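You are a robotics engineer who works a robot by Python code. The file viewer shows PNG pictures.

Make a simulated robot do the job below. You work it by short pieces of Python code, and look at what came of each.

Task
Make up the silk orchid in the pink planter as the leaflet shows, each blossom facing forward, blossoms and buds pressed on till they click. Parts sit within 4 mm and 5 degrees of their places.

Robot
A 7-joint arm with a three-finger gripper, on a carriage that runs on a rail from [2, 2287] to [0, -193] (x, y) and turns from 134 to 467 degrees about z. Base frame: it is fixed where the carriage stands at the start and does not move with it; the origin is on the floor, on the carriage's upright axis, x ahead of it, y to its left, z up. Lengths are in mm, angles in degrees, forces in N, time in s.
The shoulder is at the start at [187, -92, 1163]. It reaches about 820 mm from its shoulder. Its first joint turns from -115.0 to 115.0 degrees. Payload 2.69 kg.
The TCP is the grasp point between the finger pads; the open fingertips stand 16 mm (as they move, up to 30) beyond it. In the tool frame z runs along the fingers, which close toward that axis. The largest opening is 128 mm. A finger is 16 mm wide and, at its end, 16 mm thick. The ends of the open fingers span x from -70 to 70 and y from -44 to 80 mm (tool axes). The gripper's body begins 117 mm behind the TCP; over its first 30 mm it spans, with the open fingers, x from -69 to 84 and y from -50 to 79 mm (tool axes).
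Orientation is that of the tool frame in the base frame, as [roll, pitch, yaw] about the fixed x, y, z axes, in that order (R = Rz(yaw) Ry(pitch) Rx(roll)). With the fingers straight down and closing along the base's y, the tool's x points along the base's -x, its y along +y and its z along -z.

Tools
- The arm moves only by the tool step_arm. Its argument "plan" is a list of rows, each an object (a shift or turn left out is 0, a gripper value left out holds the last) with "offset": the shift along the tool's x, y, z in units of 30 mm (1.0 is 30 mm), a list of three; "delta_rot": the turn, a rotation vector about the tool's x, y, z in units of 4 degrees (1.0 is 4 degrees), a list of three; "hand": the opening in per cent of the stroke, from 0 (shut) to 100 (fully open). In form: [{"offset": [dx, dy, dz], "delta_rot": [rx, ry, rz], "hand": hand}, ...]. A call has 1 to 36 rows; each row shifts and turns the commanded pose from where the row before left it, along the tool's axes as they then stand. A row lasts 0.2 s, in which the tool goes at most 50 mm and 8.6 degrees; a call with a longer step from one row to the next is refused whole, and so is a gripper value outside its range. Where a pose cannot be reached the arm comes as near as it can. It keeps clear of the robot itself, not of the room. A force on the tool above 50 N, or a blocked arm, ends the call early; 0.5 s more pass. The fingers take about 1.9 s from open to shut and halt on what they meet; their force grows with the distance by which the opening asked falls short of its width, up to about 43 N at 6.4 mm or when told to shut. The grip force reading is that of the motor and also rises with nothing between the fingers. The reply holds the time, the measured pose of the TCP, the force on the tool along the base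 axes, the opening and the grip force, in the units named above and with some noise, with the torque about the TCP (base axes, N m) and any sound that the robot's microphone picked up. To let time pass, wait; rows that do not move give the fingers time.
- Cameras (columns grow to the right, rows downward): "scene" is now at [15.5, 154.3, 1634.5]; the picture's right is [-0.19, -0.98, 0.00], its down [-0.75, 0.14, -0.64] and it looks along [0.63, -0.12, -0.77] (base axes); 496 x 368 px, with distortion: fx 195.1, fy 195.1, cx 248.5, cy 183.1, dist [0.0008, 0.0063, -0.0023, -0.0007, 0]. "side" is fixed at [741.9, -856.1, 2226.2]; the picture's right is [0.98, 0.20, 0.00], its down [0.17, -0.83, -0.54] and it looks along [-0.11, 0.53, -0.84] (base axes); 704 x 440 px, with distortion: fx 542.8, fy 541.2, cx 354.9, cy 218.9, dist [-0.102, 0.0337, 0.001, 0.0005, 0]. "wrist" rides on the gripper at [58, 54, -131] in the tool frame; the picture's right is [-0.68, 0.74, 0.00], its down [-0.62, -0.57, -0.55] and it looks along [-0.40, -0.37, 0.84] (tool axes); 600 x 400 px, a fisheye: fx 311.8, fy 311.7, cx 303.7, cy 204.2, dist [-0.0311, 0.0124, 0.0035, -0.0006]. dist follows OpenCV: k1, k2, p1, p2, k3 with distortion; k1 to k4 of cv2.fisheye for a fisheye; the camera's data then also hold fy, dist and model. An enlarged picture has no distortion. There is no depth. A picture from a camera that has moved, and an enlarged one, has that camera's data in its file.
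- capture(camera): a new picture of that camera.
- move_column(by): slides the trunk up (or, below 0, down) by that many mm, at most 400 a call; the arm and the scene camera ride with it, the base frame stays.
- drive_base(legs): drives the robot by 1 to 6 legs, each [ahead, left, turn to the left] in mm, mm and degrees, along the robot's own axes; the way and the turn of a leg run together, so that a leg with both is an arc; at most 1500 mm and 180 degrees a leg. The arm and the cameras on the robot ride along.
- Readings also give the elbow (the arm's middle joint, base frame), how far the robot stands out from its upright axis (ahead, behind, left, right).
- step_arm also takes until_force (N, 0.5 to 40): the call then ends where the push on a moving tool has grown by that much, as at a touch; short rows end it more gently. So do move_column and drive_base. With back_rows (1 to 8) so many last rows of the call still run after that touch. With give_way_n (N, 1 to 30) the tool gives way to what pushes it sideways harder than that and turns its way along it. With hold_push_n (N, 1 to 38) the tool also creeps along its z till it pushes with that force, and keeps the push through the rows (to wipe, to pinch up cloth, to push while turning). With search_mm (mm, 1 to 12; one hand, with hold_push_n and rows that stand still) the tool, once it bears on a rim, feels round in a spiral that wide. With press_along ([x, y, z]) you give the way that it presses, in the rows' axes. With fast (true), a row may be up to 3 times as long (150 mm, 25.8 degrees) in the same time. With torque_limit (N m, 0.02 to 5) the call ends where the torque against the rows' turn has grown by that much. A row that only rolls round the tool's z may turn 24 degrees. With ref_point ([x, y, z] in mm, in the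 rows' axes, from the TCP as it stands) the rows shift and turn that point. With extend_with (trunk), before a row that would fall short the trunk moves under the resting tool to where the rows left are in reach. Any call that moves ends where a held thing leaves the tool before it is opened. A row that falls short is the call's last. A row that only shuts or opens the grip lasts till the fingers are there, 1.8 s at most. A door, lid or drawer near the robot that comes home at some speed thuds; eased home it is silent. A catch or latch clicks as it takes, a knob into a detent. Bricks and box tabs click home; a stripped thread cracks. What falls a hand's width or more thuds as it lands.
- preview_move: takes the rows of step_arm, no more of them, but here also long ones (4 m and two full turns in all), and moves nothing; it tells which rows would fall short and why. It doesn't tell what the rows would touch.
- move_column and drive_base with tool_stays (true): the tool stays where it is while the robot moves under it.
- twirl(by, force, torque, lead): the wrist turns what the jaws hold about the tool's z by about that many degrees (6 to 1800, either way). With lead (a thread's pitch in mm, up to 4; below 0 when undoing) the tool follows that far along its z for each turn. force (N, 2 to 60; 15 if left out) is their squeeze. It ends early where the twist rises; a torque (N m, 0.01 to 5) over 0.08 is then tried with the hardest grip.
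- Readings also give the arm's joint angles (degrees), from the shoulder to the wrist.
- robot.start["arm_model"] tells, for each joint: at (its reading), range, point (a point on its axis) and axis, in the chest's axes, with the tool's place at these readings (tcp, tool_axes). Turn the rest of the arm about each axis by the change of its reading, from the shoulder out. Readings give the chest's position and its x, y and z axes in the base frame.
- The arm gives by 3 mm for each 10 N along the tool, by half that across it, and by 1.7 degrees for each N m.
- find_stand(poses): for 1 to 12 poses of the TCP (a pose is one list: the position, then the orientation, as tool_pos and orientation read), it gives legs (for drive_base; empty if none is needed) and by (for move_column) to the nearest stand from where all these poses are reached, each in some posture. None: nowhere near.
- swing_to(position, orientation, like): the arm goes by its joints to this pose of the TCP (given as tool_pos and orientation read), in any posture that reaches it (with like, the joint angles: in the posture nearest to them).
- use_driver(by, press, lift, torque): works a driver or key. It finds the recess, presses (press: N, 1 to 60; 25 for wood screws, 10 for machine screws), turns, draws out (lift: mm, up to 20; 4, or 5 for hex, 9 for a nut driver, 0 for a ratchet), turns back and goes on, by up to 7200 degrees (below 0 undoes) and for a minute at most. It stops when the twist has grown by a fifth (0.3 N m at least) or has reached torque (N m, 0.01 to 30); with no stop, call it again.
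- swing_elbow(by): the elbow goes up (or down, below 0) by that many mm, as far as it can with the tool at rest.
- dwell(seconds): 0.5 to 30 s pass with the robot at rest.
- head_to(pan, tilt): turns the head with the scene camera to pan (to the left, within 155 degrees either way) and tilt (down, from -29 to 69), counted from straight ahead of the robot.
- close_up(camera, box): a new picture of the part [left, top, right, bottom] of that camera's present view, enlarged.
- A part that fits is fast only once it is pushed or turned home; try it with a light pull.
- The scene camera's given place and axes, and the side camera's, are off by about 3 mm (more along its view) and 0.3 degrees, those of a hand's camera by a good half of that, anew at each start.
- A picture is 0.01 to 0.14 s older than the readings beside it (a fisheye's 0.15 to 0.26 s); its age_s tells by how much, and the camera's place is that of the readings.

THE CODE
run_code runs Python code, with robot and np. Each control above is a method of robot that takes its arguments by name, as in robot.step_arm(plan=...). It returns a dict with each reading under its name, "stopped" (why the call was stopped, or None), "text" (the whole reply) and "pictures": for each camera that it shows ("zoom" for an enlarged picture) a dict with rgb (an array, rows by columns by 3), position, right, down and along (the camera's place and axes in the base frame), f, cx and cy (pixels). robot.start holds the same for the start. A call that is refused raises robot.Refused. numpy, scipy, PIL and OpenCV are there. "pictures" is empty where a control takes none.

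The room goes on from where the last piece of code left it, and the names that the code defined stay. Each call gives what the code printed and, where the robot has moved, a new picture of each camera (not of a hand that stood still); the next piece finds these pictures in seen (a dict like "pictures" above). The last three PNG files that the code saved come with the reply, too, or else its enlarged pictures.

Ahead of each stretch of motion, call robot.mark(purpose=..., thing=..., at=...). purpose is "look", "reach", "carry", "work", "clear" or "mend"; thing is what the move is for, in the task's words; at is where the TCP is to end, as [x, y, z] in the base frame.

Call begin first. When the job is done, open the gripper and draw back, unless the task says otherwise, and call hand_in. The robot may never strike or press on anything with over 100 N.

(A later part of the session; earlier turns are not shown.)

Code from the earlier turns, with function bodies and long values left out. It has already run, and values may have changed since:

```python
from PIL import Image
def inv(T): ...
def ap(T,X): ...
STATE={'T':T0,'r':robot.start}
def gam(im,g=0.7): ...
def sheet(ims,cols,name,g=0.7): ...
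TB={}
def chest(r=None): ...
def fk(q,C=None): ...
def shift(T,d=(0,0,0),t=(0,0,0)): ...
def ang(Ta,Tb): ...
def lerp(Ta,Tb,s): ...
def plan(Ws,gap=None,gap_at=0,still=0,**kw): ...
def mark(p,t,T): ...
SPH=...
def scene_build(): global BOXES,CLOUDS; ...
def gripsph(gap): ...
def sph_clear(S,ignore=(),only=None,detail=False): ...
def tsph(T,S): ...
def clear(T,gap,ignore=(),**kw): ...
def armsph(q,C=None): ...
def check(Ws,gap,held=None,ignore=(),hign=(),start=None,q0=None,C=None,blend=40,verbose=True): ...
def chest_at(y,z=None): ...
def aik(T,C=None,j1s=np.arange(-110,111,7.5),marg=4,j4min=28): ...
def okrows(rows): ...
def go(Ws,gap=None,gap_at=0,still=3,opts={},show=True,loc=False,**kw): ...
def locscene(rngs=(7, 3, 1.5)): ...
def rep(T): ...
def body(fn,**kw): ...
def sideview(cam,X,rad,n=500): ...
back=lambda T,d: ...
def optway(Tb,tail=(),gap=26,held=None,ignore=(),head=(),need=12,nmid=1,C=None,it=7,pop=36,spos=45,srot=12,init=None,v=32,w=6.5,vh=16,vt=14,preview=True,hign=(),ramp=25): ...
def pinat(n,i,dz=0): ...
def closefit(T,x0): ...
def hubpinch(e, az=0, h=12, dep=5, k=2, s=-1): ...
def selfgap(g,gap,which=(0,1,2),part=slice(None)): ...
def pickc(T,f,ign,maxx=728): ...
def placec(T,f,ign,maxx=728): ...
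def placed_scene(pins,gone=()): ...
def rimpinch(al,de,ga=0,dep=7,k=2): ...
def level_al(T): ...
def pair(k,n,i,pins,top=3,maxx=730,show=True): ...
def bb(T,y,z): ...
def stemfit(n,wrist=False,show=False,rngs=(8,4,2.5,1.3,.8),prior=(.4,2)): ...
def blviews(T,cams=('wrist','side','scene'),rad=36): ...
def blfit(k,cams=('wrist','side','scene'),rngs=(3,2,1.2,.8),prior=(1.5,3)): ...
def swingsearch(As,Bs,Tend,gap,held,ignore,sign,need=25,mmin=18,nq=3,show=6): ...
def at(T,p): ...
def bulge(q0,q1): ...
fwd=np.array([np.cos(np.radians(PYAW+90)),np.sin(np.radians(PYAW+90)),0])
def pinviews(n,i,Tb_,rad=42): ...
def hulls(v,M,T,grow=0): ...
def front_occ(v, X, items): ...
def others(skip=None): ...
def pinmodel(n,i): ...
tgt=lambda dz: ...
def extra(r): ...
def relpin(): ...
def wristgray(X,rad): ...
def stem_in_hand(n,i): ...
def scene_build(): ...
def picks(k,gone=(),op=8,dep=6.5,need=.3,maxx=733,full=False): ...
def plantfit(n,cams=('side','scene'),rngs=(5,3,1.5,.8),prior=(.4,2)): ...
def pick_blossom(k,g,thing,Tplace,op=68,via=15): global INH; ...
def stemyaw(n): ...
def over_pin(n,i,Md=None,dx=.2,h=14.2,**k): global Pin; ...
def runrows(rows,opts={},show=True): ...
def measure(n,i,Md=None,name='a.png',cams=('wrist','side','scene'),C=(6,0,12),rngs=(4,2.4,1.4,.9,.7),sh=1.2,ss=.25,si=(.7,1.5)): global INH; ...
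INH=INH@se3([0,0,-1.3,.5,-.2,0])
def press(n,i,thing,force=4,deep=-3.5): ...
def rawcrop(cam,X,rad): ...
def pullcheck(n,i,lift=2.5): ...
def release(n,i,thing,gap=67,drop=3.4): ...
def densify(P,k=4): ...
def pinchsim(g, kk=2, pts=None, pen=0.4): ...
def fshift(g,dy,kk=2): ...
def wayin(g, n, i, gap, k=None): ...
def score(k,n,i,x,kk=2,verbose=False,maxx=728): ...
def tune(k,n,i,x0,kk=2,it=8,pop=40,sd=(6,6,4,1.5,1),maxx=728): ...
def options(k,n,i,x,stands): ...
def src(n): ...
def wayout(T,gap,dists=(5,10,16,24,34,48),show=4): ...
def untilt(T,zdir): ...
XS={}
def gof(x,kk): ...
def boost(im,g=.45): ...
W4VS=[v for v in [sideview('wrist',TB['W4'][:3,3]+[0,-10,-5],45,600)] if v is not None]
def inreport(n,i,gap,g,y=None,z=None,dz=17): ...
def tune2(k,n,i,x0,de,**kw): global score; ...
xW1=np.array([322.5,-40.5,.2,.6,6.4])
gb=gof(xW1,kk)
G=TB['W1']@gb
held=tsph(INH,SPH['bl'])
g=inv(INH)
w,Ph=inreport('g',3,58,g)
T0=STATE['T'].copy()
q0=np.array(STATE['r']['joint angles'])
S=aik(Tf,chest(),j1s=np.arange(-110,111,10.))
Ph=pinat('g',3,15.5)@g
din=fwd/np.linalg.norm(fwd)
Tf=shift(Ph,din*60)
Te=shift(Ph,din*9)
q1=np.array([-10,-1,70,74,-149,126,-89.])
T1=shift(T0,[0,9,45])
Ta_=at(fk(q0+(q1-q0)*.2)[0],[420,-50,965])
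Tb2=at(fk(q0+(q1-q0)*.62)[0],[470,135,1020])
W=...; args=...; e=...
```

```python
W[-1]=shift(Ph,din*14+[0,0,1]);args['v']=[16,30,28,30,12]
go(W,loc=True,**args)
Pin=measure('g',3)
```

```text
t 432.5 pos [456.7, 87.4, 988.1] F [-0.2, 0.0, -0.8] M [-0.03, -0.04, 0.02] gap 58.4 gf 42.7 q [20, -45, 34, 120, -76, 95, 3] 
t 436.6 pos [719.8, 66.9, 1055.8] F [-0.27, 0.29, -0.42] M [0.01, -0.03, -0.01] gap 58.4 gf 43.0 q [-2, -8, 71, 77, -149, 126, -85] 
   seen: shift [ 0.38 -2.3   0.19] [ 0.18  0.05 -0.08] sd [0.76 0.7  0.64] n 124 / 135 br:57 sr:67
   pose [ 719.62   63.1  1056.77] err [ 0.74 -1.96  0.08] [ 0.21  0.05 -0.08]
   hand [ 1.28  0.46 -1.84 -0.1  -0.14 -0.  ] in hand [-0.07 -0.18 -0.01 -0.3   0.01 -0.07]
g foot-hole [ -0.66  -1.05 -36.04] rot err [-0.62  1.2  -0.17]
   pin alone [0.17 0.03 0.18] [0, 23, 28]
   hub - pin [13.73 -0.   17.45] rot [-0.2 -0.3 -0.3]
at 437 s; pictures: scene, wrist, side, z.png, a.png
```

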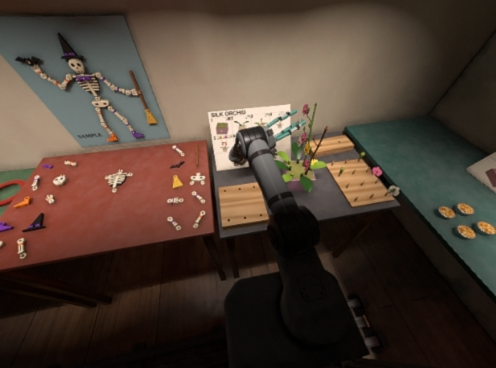

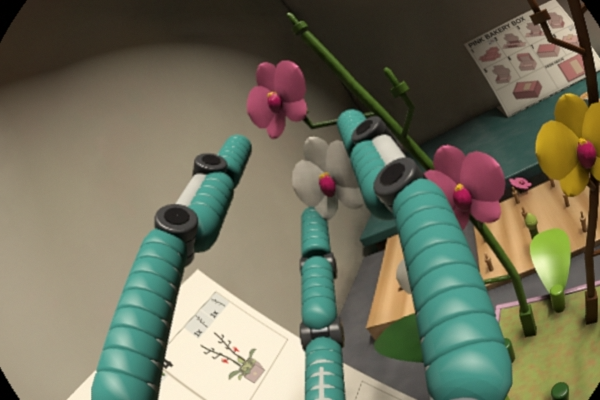

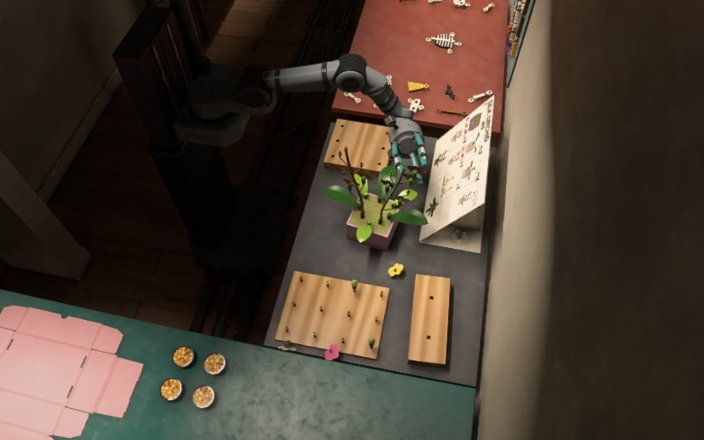

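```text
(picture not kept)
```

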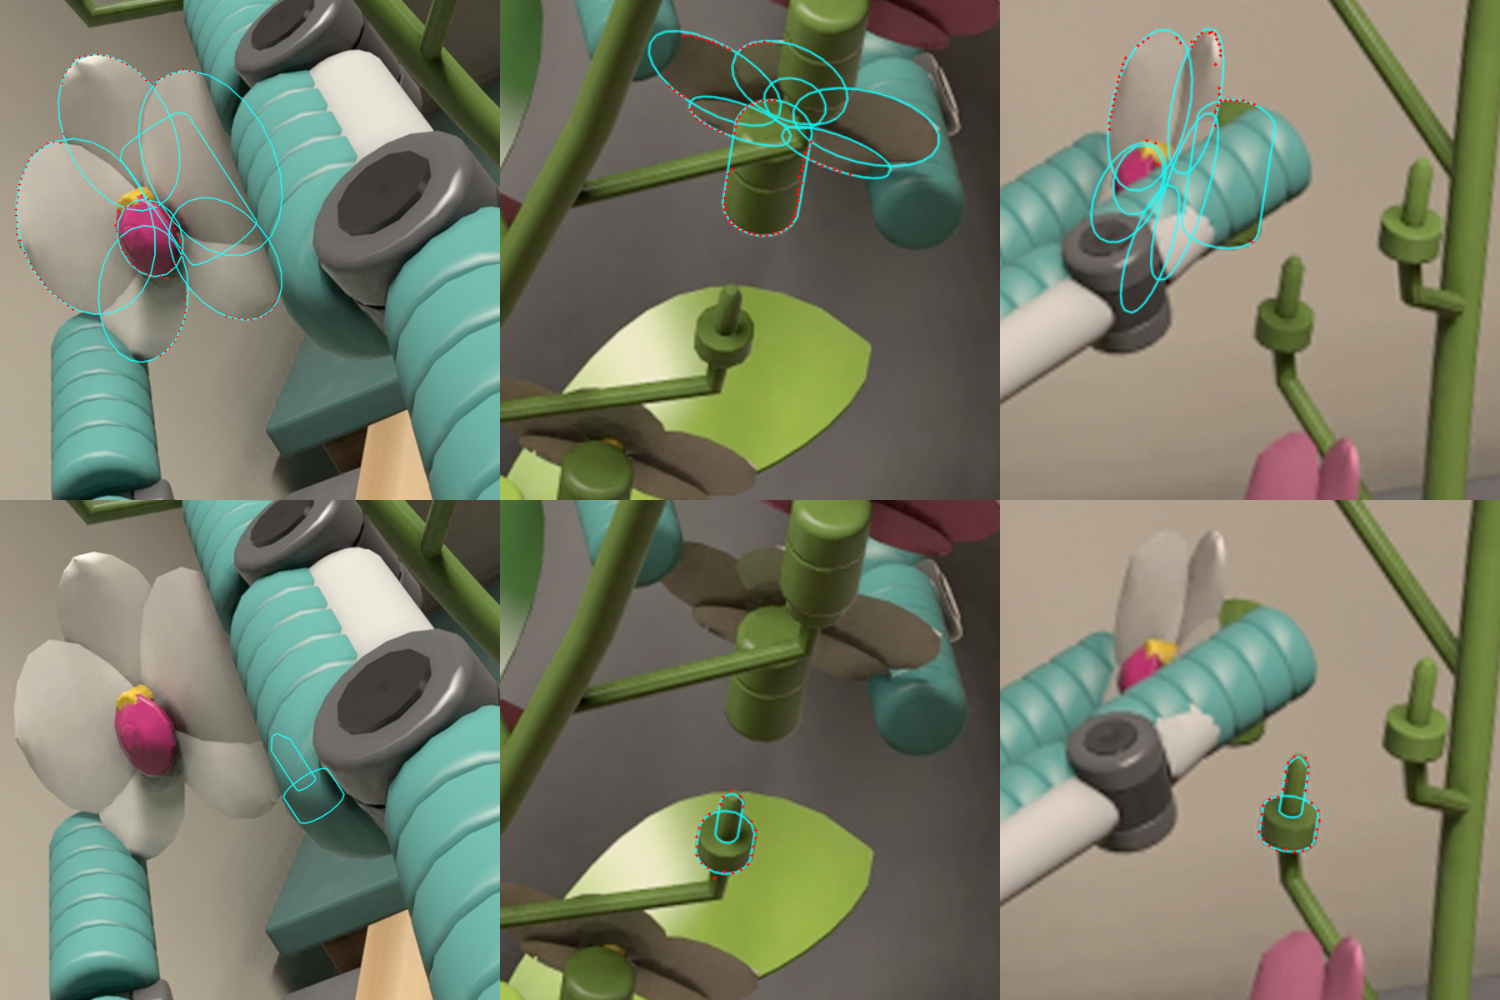

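```python
over_pin('g',3,name='b.png')
Rel=inv(Pin)@STATE['T']@INH
if np.hypot(*Rel[:2,3])<1.5:
    ok=press('g',3,'white blossom')
    if ok: pullcheck('g',3)
```

```text
hand [-0.21 -0.4   0.75 -0.03  0.07  0.01] in hand [-0.07 -0.05 -0.03 -0.09  0.02  0.04]
g foot-hole [ -0.68  -1.02 -36.18] rot err [-0.63  1.18 -0.31]
   pin alone [0.24 0.18 0.23] [7, 16, 15]
   hub - pin [-0.54 -0.79 14.23] rot [-0.1  0.1 -0.1]
   pin now - before [-0.    0.06 -0.07]
t 441.8 pos [717.4, 53.2, 1038.1] F [0.6, -0.1, 1.1] M [0.07, 0.05, -0.02] gap 58.2 gf 43.1 q [-1, -8, 73, 78, -150, 126, -82] {'heard': 'snap'}
STOPPED stopped in row 14: the force on the tool changed by as much as was ask
   hub - pin [-0.07 -0.23 -0.08] rot [-0.   0.   0.1]
   heard ['snap']
t 443.5 pos [716.4, 52.4, 1039.9] F [0.08, 0.58, -0.75] M [0.12, -0.04, -0.03] gap 58.2 gf 42.5 q [-1, -8, 73, 78, -150, 126, -82] 
   pull ['mean force: [0.08, 0.58, -0.75]']
at 444 s; pictures: scene, wrist, side, b.png, z.png, a.png
```

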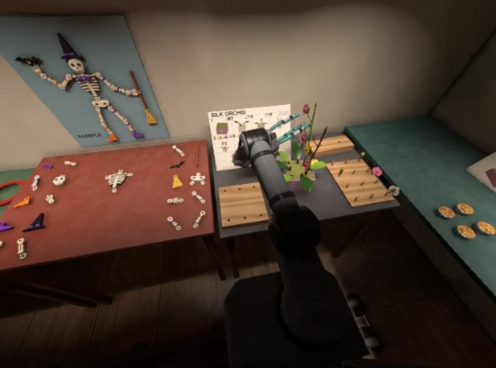

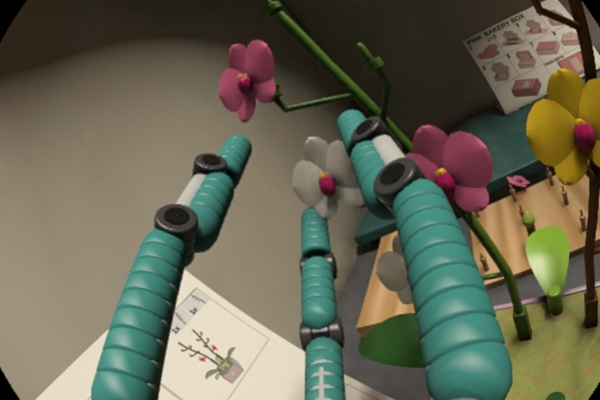

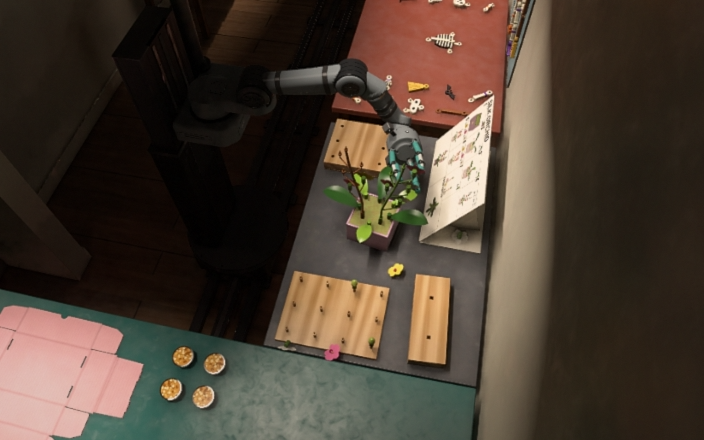

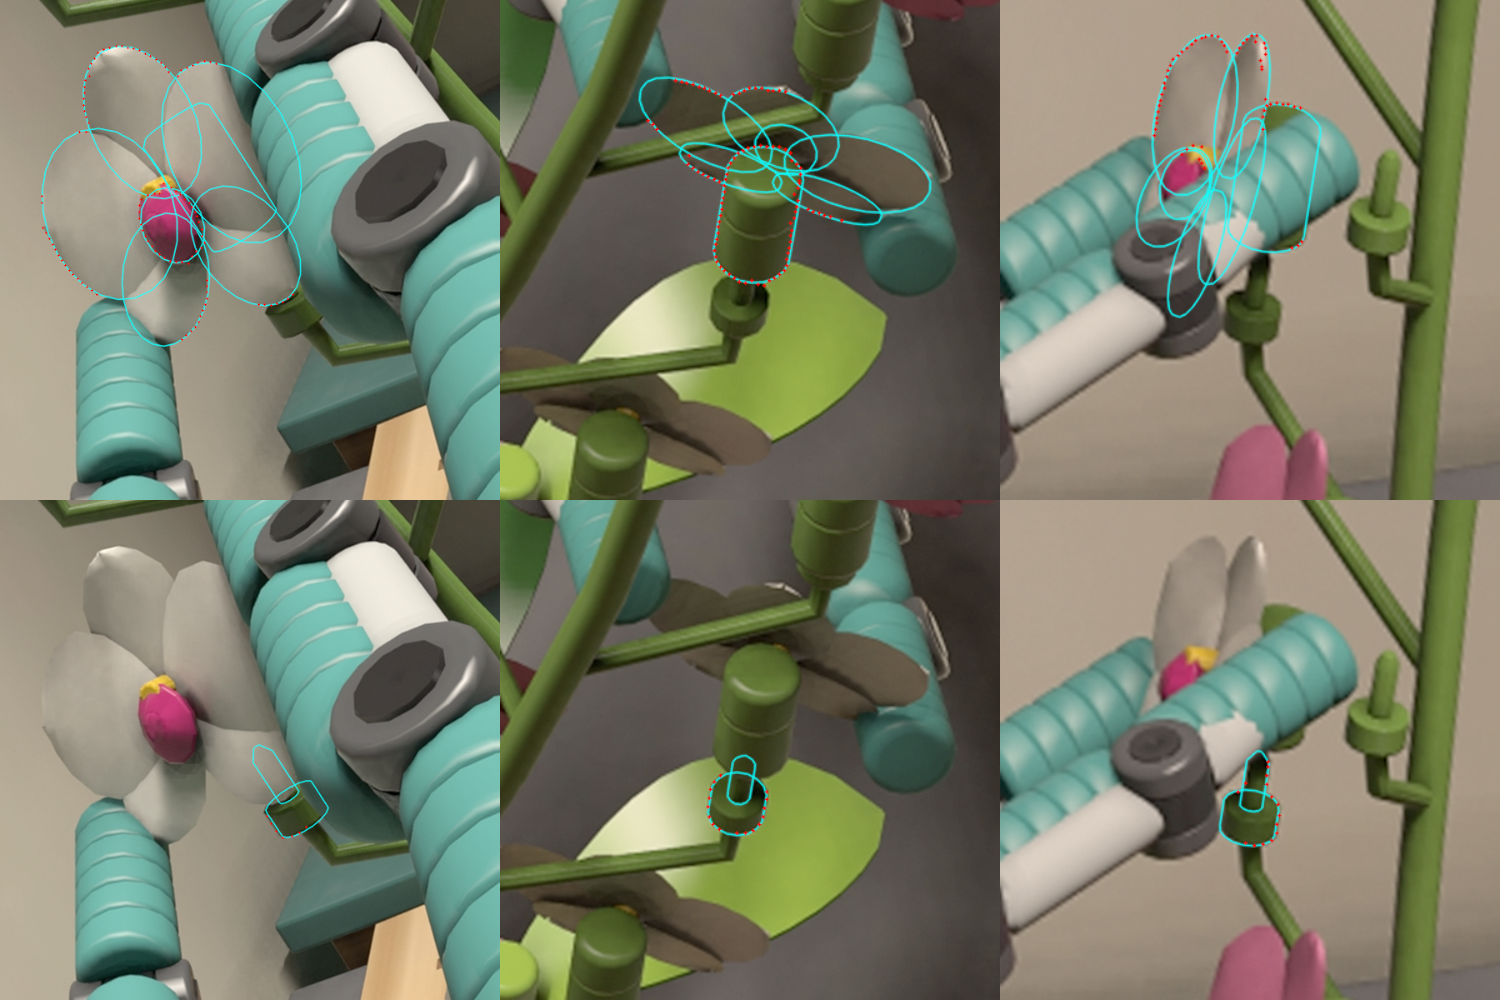

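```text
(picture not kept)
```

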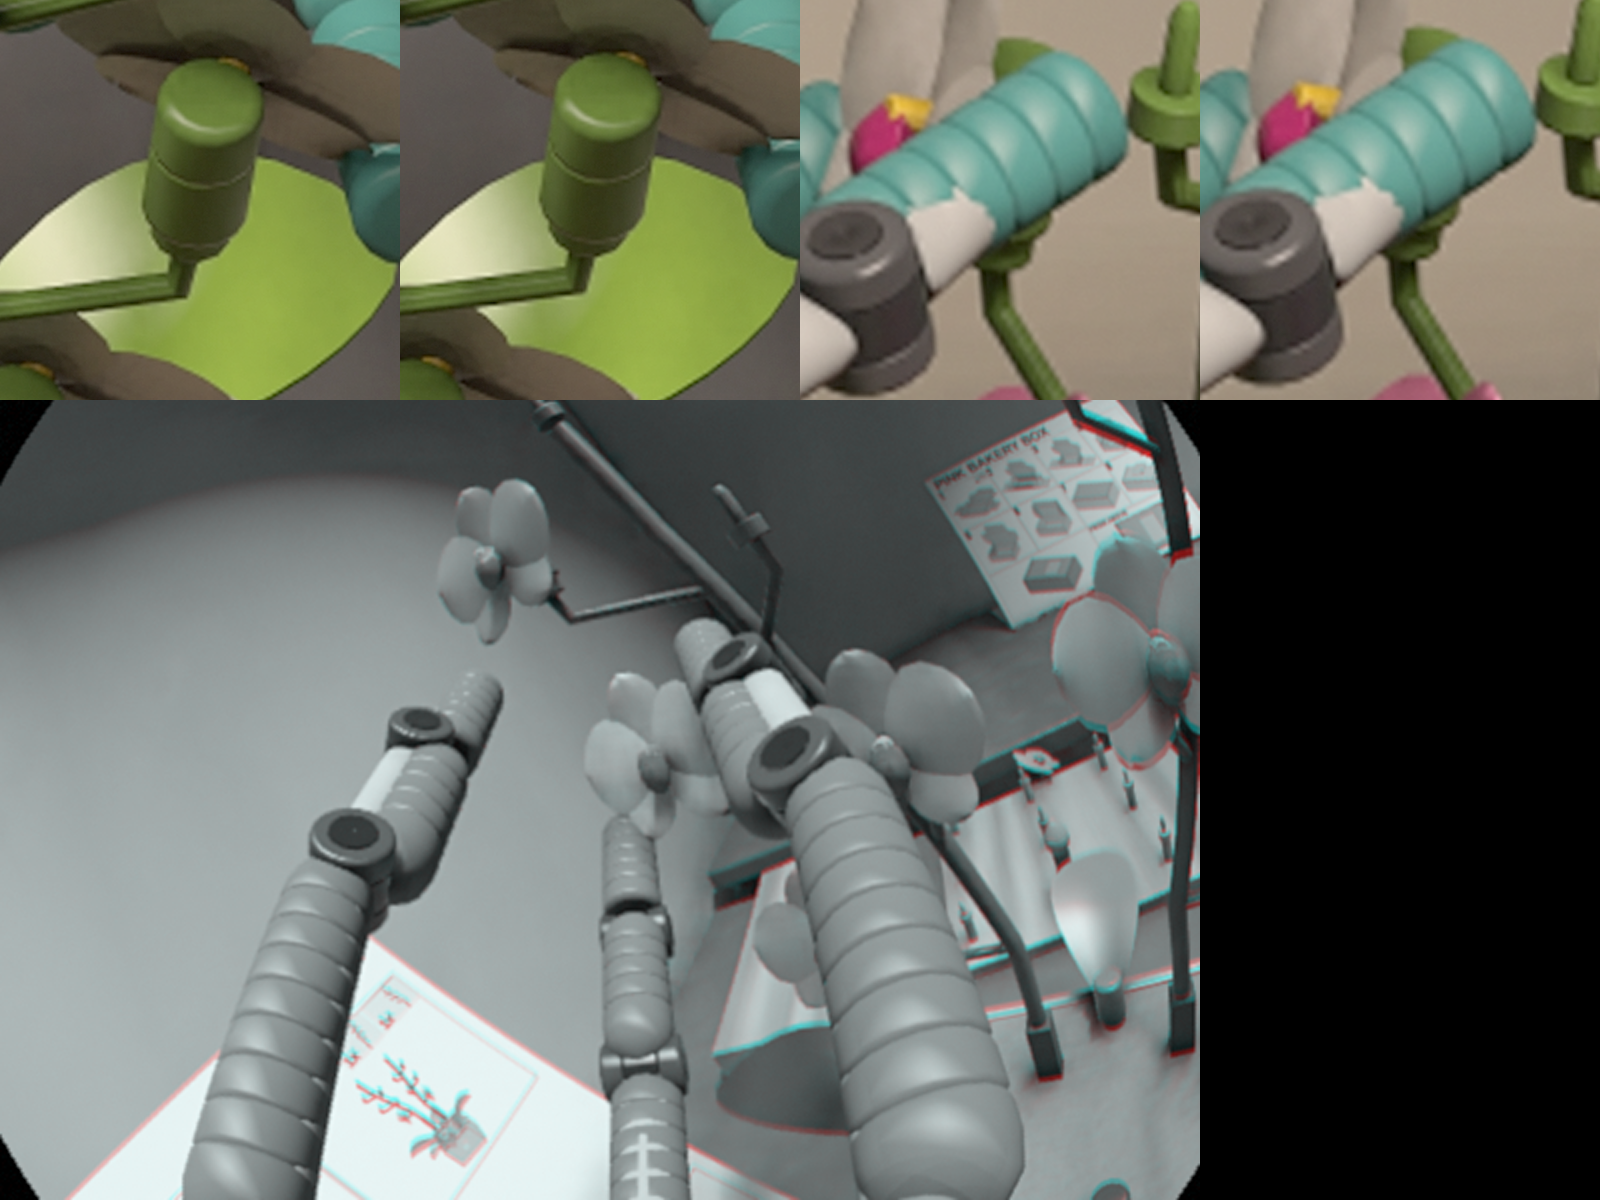

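```python
release('g',3,'white blossom',gap=66,drop=3)
print(clear(STATE['T'],66,detail=True))
dout=wayout(STATE['T'],66)
scene_build();c,xY2,_=tune('Y2','g',4,XS['Y2'],it=6,sd=(4,4,3,1,.8),maxx=712);print(c)
options('Y2','g',4,xY2,[(20,1093),(20,1093),(60,1093)])
def inview(T,X):
    p=ap(inv(T),X)-[58,54,-131];r_=np.array([-.68,.74,0]);d_=np.array([-.62,-.57,-.55]);a_=np.array([-.4,-.37,.84]);th=np.arctan2(np.hypot(p@r_,p@d_),p@a_);k=311.8*th/np.hypot(p@r_,p@d_)
    return (round(303.7+k*(p@r_)),round(204.2+k*(p@d_)),round(np.linalg.norm(p)))
for kk in (0,1,2):
    G=TB['Y2']@gof(xY2,kk);print(kk,[inview(back(G,s),np.array([887,55,775.])) for s in (0,40,90)])
```

```text
t 444.6 pos [716.9, 52.1, 1039.1] F [-1.4, 0.6, 0.8] M [0.08, -0.01, 0.0] gap 58.2 gf 43.1 q [-1, -8, 73, 78, -150, 127, -82] 
t 445.3 pos [716.8, 52.0, 1039.1] F [0.02, 0.23, 0.17] M [0.02, 0.03, 0.0] gap 65.6 gf 0.0 q [-1, -8, 73, 78, -150, 127, -82] 
{'stem_g': 7.1, 'g2': 13.3, 'g3': 3.6}
    3.5 [-0.26  0.92 -0.3 ] [ 4.   5.1  8.2 13.9 19.6 24.3]
    3.4 [-0.5   0.72 -0.48] [ 3.9  4.8  7.2  6.3 10.  11.9]
    3.0 [0.03 0.98 0.18] [ 3.5  5.4  9.4 16.1 25.  38.2]
    3.0 [-0.26  0.81 -0.53] [ 3.5  4.2  6.3  9.3 13.7 11.7]
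    [292.7 -36.7   0.6   0.2   7.3] pick 5.7 place 8.2 {'gap': np.float64(55.1), 'slide': np.float64(-0.8), 'angles': [16, 24], 'depth': [np.float64(9.4), np.float64(8.6)]} wrist [ 699.  -99. 1078.] [ 555.  316. 1094.]
6.6
k 2 turn 126 pick 6.3 place 11.8 way (np.float64(9.033449618446186), (75, 0))
    pick (20, 1093) [(32, [10, 0, 67, 56, -18, 68, 138]), (8, [40, -39, 77, 32, -155, -84, 9])]
    place (20, 1093) [(41, [-20, -15, 50, 88, -123, 121, 3]), (43, [-65, 45, 55, 76, 121, -105, -110])]
    place (60, 1093) [(41, [-5, -31, 49, 91, -123, 121, 4]), (48, [-60, 43, 51, 85, 116, -102, -106])]
k 1 turn 168 pick 6.3 place 11.8 way (np.float64(9.033449618446188), (75, 0))
    pick (20, 1093) [(32, [10, 0, 67, 56, -18, 68, 18]), (8, [40, -39, 77, 32, -155, -84, -111])]
    place (20, 1093) [(41, [-20, -15, 50, 88, -123, 121, -117]), (42, [-70, 51, 57, 71, 119, -104, 127])]
    place (60, 1093) [(41, [-5, -31, 49, 91, -123, 121, -116]), (42, [-70, 56, 55, 76, 114, -99, 128])]
k 0 turn 113 pick 6.3 place 11.8 way (np.float64(9.033449618446188), (75, 0))
    pick (20, 1093) [(32, [10, 0, 67, 56, -18, 68, -102]), (8, [40, -39, 77, 32, -155, -84, 129])]
    place (20, 1093) [(41, [-20, -15, 50, 88, -123, 121, 123]), (43, [-65, 45, 55, 76, 121, -105, 10])]
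    place (60, 1093) [(41, [-5, -31, 49, 91, -123, 121, 124]), (48, [-60, 43, 51, 85, 116, -102, 14])]
0 [(335, 376, 357), (333, 346, 376), (331, 312, 404)]
1 [(608, -24, 255), (569, -25, 281), (530, -24, 318)]
2 [(-17, 73, 274), (19, 60, 298), (56, 49, 333)]
at 445 s; pictures: scene, wrist, side, z.png
```

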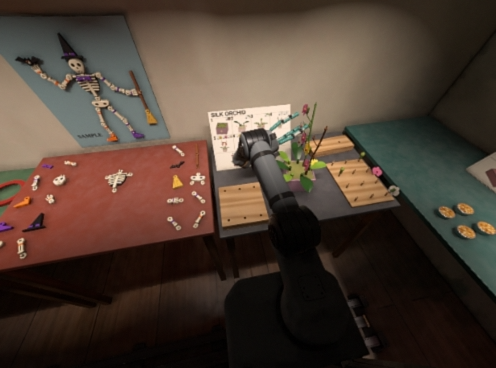

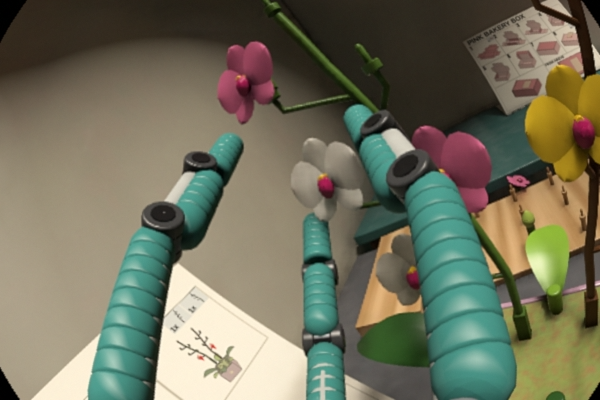

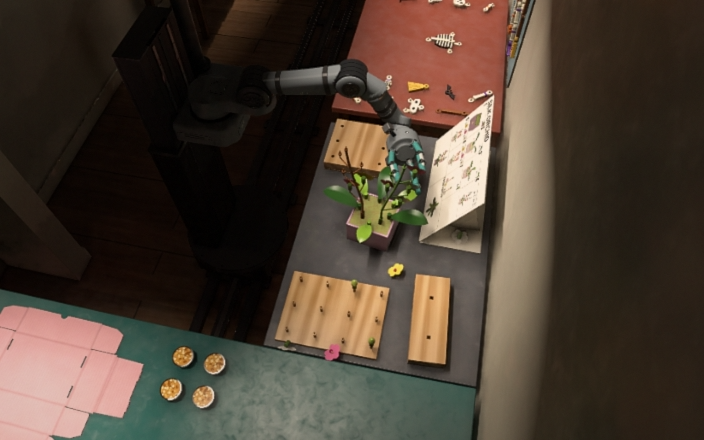

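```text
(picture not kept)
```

```python
kk=1;gb=gof(xY2,kk);G=TB['Y2']@gb;T0=STATE['T'].copy();T1=shift(T0,np.array([-.08,.99,0])*50)
q0=np.array(STATE['r']['joint angles']);q1=np.array(bb(back(G,60),20,1093)[0][1],float);print(q1,back(G,60)[:3,3])
Tn_=at(untilt(fk(q0+(q1-q0)*.7)[0],[-.15,-.35,-1]),[420,125,1010]);print(ang(T0,Tn_),ang(Tn_,G),bb(Tn_,250,1093)[0])
print([('%.0f %s'%clear(shift(Tn_,[0,-s,0]),66)[:2]) for s in (0,50,100,150,200,230)])
Tm_=at(lerp(T1,Tn_,.5),[570,150,1035])
W1=[T1,Tm_,Tn_];a1=dict(v=[14,32,32],w=8,blend=[14,100]);q=check(W1,66,blend=a1['blend']);print(okrows(plan(W1,**a1)))
Ts_=shift(Tn_,[0,-230,0]);W2=[at(lerp(Ts_,G,.7),[600,-150,940]),back(G,70),back(G,35)]
check(W2,66,start=Ts_,q0=q,C=chest_at(20),blend=[80,20])
```

```text
[ 10.   0.  60.  55. -22.  77.  15.] [696.47 -97.72 857.87]
126.95087275880687 48.92195103138446 (42, [-65, 92, 24, 91, -45, 76, -37])
['70 stem_n', '39 stem_n', '30 stem_n', '19 stem_n', '40 stem_n', '65 stem_n']
  leg 0 {'hand': (3.6, 'g3', 0.0)}
  leg 1 {}
  leg 2 {}
  ik err 0.2 q [ 36. -49.   6. 118. -42.  82.  -0.]
(True, 'every row is in reach')
  leg 0 {'hand': (31.9, 'c', 0.98)}
  leg 1 {'hand': (5.8, 'stem_g', 1.81)}
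  leg 2 {'hand': (6.7, 'stem_g', 2.3)}
  ik err 0.1 q [ 25. -19.  65.  51. -21.  76.  20.]
at 445 s; pictures: scene, wrist, side
```

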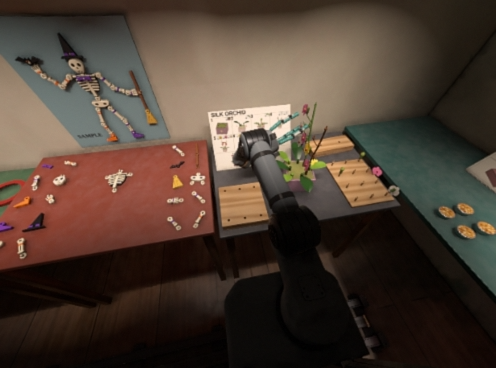

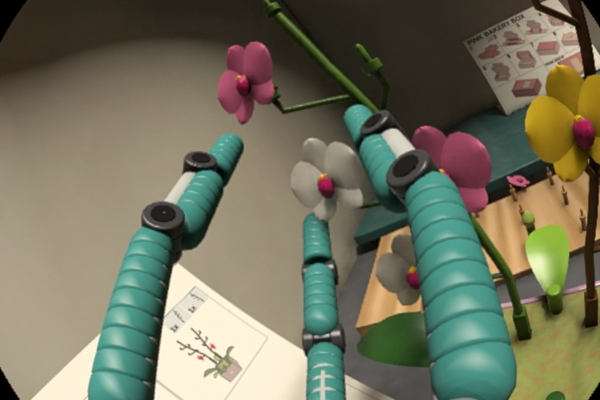

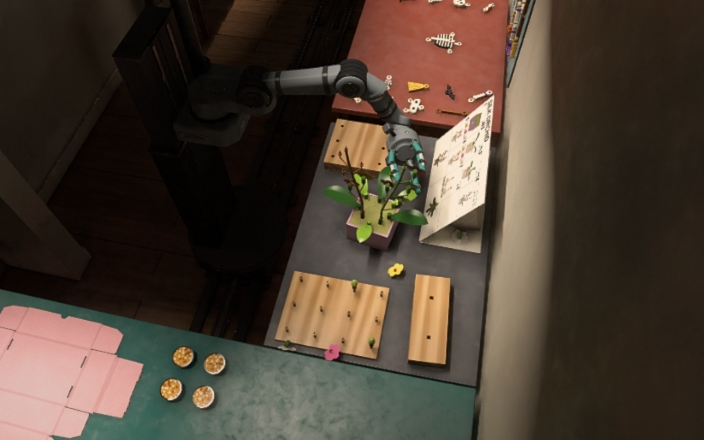

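```python
for kk in (1,2):
    G=TB['Y2']@gof(xY2,kk)
    for off in ([0,0,0],[0,0,15],[0,0,30],[0,-10,45],[-10,-35,70]):
        T=shift(G,off);S_=tsph(T,gripsph(66));c=sph_clear(S_,only=[k for k in CLOUDS if k.startswith(('stem','g','n')) or k in 'ABCabc']);print(kk,off,'%.1f %s'%c[:2],ap(inv(T),S_[c[2],:3]).round(),clear(T,66,detail=True))
```

```text
1 [0, 0, 0] 9.3 g1 [  58.   54. -140.] {'table': 6.2, 'Y2': 2.1, 'stem_g': 10.0, 'g1': 9.3}
1 [0, 0, 15] 7.1 g1 [  58.   54. -140.] {'Y2': 5.9, 'stem_g': 10.1, 'g1': 7.1}
1 [0, 0, 30] 7.3 g1 [  58.   54. -140.] {'stem_g': 13.2, 'g1': 7.3}
1 [0, -10, 45] 19.4 stem_g [  58.   54. -140.] {}
1 [-10, -35, 70] 35.3 stem_g [  58.   54. -140.] {}
2 [0, 0, 0] 29.1 c [-39. -22. -80.] {'table': 6.2, 'Y2': 2.1}
2 [0, 0, 15] 26.4 c [-41. -24. -67.] {'Y2': 5.9}
2 [0, 0, 30] 23.5 c [-41. -28. -54.] {}
2 [0, -10, 45] 29.1 c [-41. -28. -54.] {}
2 [-10, -35, 70] 37.1 c [-41. -28. -11.] {}
at 445 s; pictures: none, as the robot has not moved
```

```python
kk=2;gb=gof(xY2,kk);G=TB['Y2']@gb
q1=np.array([10,0,60,55,-22,77,135.])
Tn_=at(untilt(fk(q0+(q1-q0)*.6)[0],[-.1,-.35,-1]),[405,125,1005]);Tm_=at(untilt(fk(q0+(q1-q0)*.3)[0],[0,-1,-.5]),[570,150,1030])
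print(ang(T0,Tm_),ang(Tm_,Tn_),ang(Tn_,G),bb(Tn_,250,1093)[0])
print([('%.0f %s'%clear(shift(Tn_,[0,-s,0]),66)[:2]) for s in (0,50,100,150,200,230)])
W1=[T1,Tm_,Tn_];a1=dict(v=[14,32,32],w=8,blend=[14,100]);q=check(W1,66,blend=a1['blend']);print(okrows(plan(W1,**a1)))
print([('%.0f %s'%sph_clear(armsph(q,chest_at(250-s)))[:2]) for s in (0,50,100,150,200,230)])
Ts_=shift(Tn_,[0,-230,0]);W2=[at(lerp(Ts_,G,.75),[610,-145,940]),shift(back(G,65),[0,-15,0]),back(G,32)]
check(W2,66,start=Ts_,q0=q,C=chest_at(20),blend=[80,20])
```

```text
82.60688482497659 93.82924175911627 109.09794060796727 (38, [-65, 94, 20, 100, -42, 68, 23])
['96 C', '68 stem_n', '50 stem_n', '53 stem_n', '57 stem_n', '64 stem_n']
  leg 0 {'hand': (3.6, 'g3', 0.0)}
  leg 1 {'hand': (38.4, 'g2', 1.15)}
  leg 2 {}
  ik err 0.1 q [ 39. -54.   3. 123. -41.  78.  62.]
(True, 'every row is in reach')
['201 stem_n', '165 stem_n', '136 stem_n', '118 stem_n', '114 stem_n', '118 stem_n']
  leg 0 {'hand': (23.3, 'stem_n', 0.27)}
  leg 1 {'hand': (23.5, 'c', 1.15)}
  leg 2 {'hand': (19.0, 'Y2', 3.0)}
  ik err 0.1 q [ 23. -17.  65.  52. -21.  75. 140.]
at 445 s; pictures: scene, wrist, side
```

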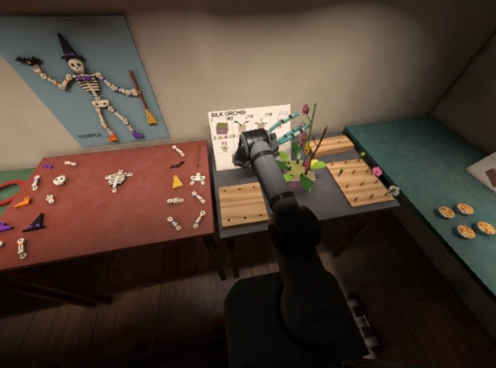

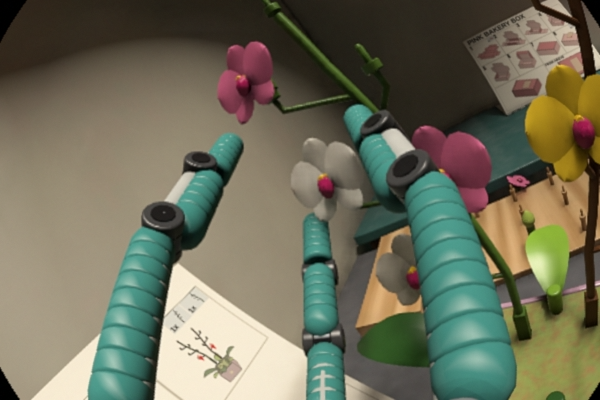

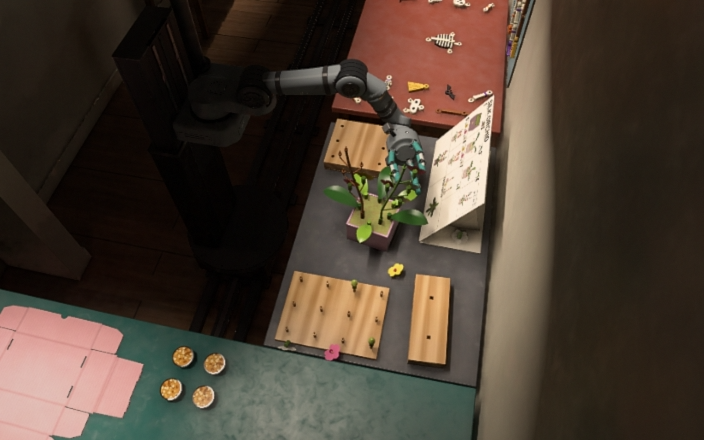

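```python
mark('reach','yellow blossom',G)
go(W1,still=0,**a1)
q=np.array(STATE['r']['joint angles']);C=chest()
cl=[min(clear(shift(STATE['T'],[0,-s,0]),66)[0],sph_clear(armsph(q,chest_at(C[1,3]-s)))[0]) for s in (0,50,100,150,200,235)];print(np.round(cl))
if min(cl)>35:
    body(robot.drive_base,legs=[[0,-235,0]]);locscene()
    W,args=optway(shift(back(G,65),[0,-15,0]),[back(G,32)],66,need=26,init=[at(lerp(STATE['T'],G,.7),[590,-155,945])],w=8,srot=6,spos=20)
    check(W,66,blend=args['blend'])
```

```text
t 451.0 pos [405.4, 125.6, 1002.8] F [-0.7, 0.2, -0.4] M [-0.01, -0.01, -0.01] gap 65.6 gf 0.0 q [38, -53, 3, 124, -41, 77, 62] 
   pose [ 404.88  125.19 1004.37] err [-0.12  0.19 -0.63] [-0.05 -0.01  0.04]
[95. 68. 50. 53. 57. 66.]
t 453.1 pos [404.7, -107.7, 1003.2] F [-1.1, 0.0, -0.2] M [0.03, 0.01, 0.0] gap 65.6 gf 0.1 q [38, -53, 3, 124, -41, 77, 62] 
   chest [-0.4, 16.6, 1092.2] base [-2.5, 16.1, -0.0] 
   head camera offset [ 0.37  0.38  0.23 -0.05  0.03  0.02] med 0.38 431
   way 1 len 606 pen 0 ('c', np.float64(26.4)) [[607.0, -158.0, 934.0], [697.0, -113.0, 863.0]]
  leg 0 {'hand': (28.9, 'stem_n', 0.28)}
  leg 1 {'hand': (25.8, 'c', 1.13)}
  leg 2 {'hand': (19.0, 'Y2', 3.0)}
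  ik err 0.1 q [ 23. -17.  64.  53. -21.  75. 140.]
at 453 s; pictures: scene, wrist, side, z.png
```

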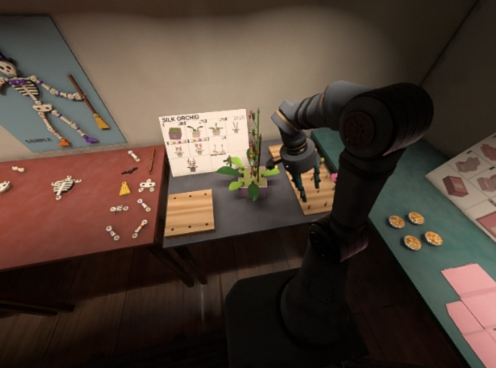

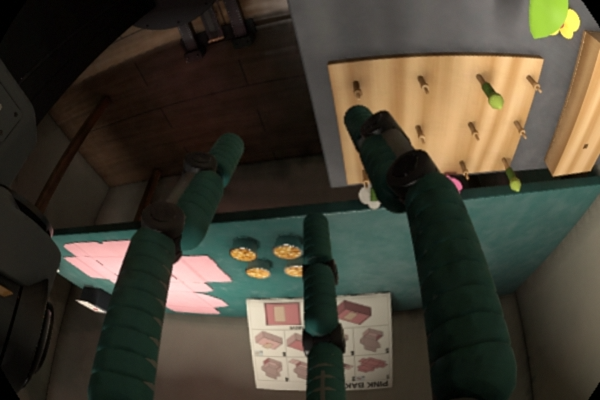

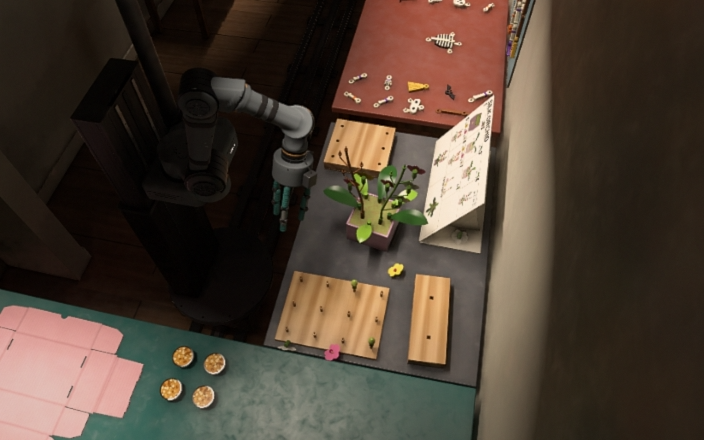

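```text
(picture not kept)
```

```python
v=sideview('scene',np.array([846,223,895.]),240,1200)
plantfit('g');plantfit('n')
Image.fromarray(gam(v['rgb'])).save('a.png')
```

```text
g foot-hole [ -0.9   -1.39 -36.22] rot err [-1.18  1.32 -2.24]
   g 1 on pin [1.3 0.4 1.1] rot to stem [ 0.2 -1.4  2.8] to planter [ 1.3 -0.   0.5] [90, 34]
   g 2 on pin [-0.4  0.4  0.6] rot to stem [-0.3 -1.2  1.4] to planter [ 0.8  0.2 -0.9] [85, 95]
   g 5 on pin [1.2 0.3 0.7] rot to stem [-0.1 -1.4  2.3] to planter [1. 0. 0.] [109, 110]
   g 3 on pin [1.4 0.4 1. ] rot to stem [-0.2 -1.5  2.3] to planter [ 0.9 -0.1  0. ] [94, 82]
n foot-hole [ -0.06  -0.8  -36.74] rot err [-1.55 -0.8   1.63]
   n 1 on pin [ 0.8 -0.8  1. ] rot to stem [-0.1 -0.8 -1.8] to planter [-1.1  0.5 -0.1] [82, 114]
   n 2 on pin [-0.6 -0.8  1.1] rot to stem [-0.2 -1.1 -1.8] to planter [-1.2  0.2 -0.2] [104, 106]
at 453 s; pictures: a.png
```

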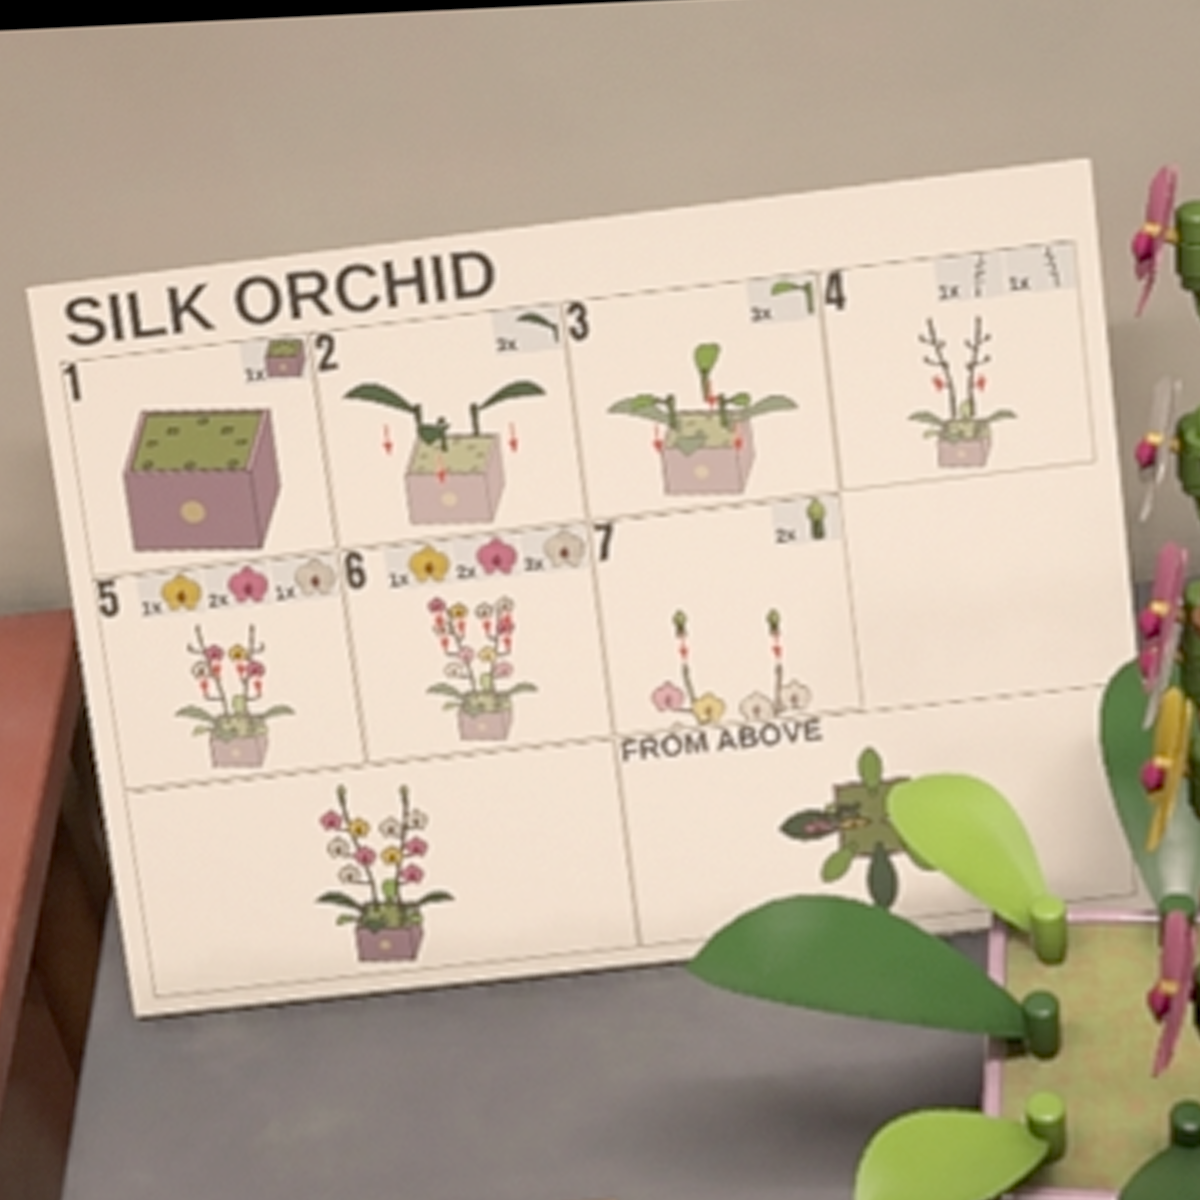

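```python
go(W,loc=True,**args)
ims=blfit('Y2');sheet(ims,3,'a.png');score('Y2','g',4,xY2,2,True)
v=sideview('wrist',TB['W4'][:3,3]+[0,-10,-5],45,600)
if v is not None: W4VS.append(v);Image.fromarray(gam(v['rgb'])).save('b.png')
```

```text
t 457.5 pos [696.2, -99.4, 828.2] F [0.36, -0.1, -0.04] M [0.0, -0.01, 0.01] gap 65.6 gf 0.0 q [20, -14, 64, 53, -21, 75, 139] 
   seen: shift [-1.82  0.49 -3.44] [-0.05  0.3   0.03] sd [0.2  0.34 0.7 ] n 158 / 177 br:74 lr:32 lr1:22 lr2:21 sr:9
   pose [694.49 -97.53 825.99] err [-1.69  0.05 -3.89] [-0.1   0.34  0.01]
Y2 moved [ 0.1   0.35 -0.79] [-0.  -0.5 -0.1]
    [292.7 -36.7   0.6   0.2   7.3] pick 4.8 place 8.1 {'gap': np.float64(55.1), 'slide': np.float64(-0.8), 'angles': [16, 24], 'depth': [np.float64(9.4), np.float64(8.6)]} wrist [ 696.  -98. 1077.] [ 556.  318. 1091.]
at 458 s; pictures: scene, wrist, side, z.png, a.png, b.png
```

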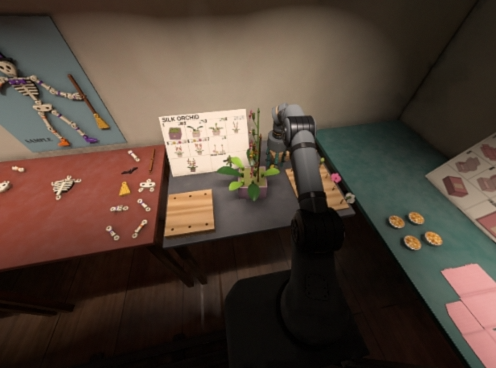

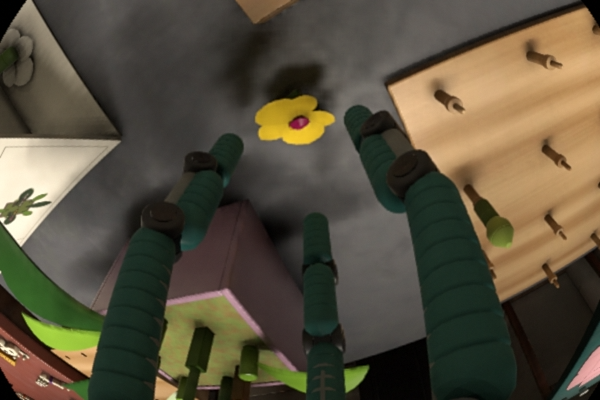

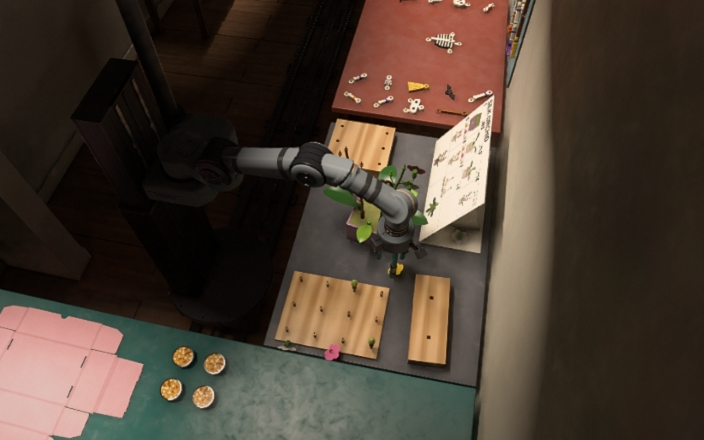

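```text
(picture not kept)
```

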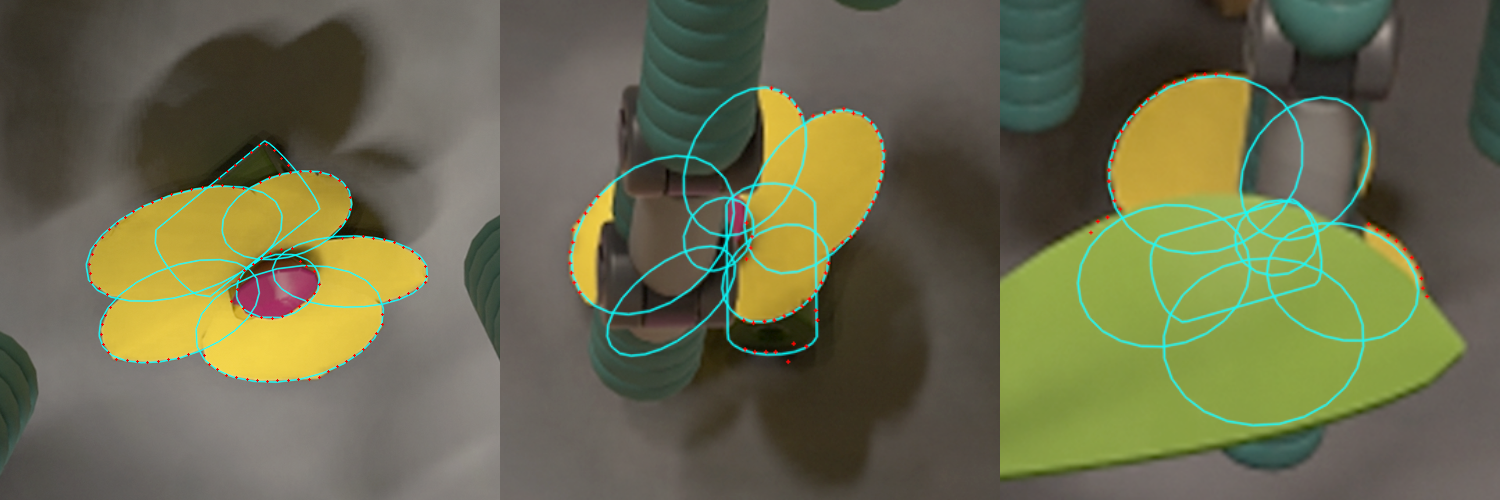

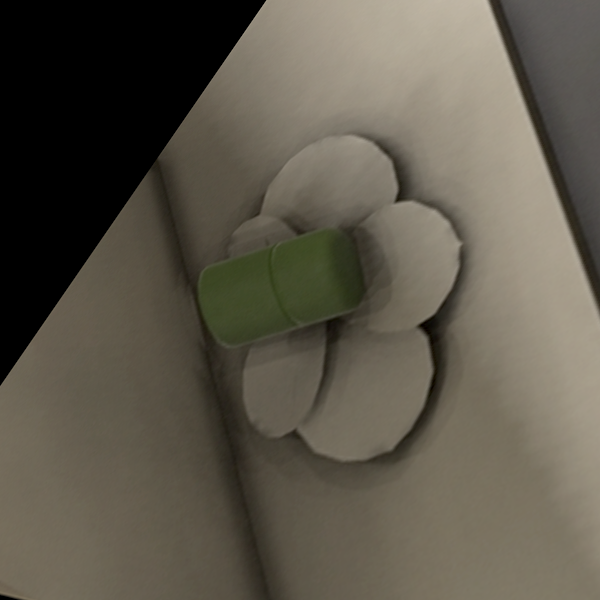

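```python
pick_blossom('Y2',gb,'yellow blossom',pinat('g',4)@gb)
```

```text
t 459.2 pos [700.0, -96.2, 797.8] F [0.5, 0.1, -0.1] M [-0.01, 0.0, 0.0] gap 65.6 gf 0.1 q [24, -18, 68, 54, -18, 68, 142] 
   pose [695.83 -96.92 796.85] err [ 0.06  0.12 -0.08] [ 0.   -0.02  0.  ]
t 460.7 pos [699.6, -96.3, 799.1] F [0.05, 0.12, -0.19] M [0.02, -0.01, 0.0] gap 56.8 gf 42.3 q [24, -18, 68, 54, -18, 68, 142] 
   held: in hand [ 0.33 -1.71 -0.81  0.77 -0.13  0.63] hand [ 0.82 -0.46 -1.06 -0.03  0.   -0.02] sd [0.31 0.36 0.14 0.31 0.24 0.22 0.2  0.25 0.49] med 0.5 203
   centre in hand [14.3 10.1 22. ] planned [16.1  9.3 21.3]
at 461 s; pictures: scene, wrist, side, z.png, a.png
```

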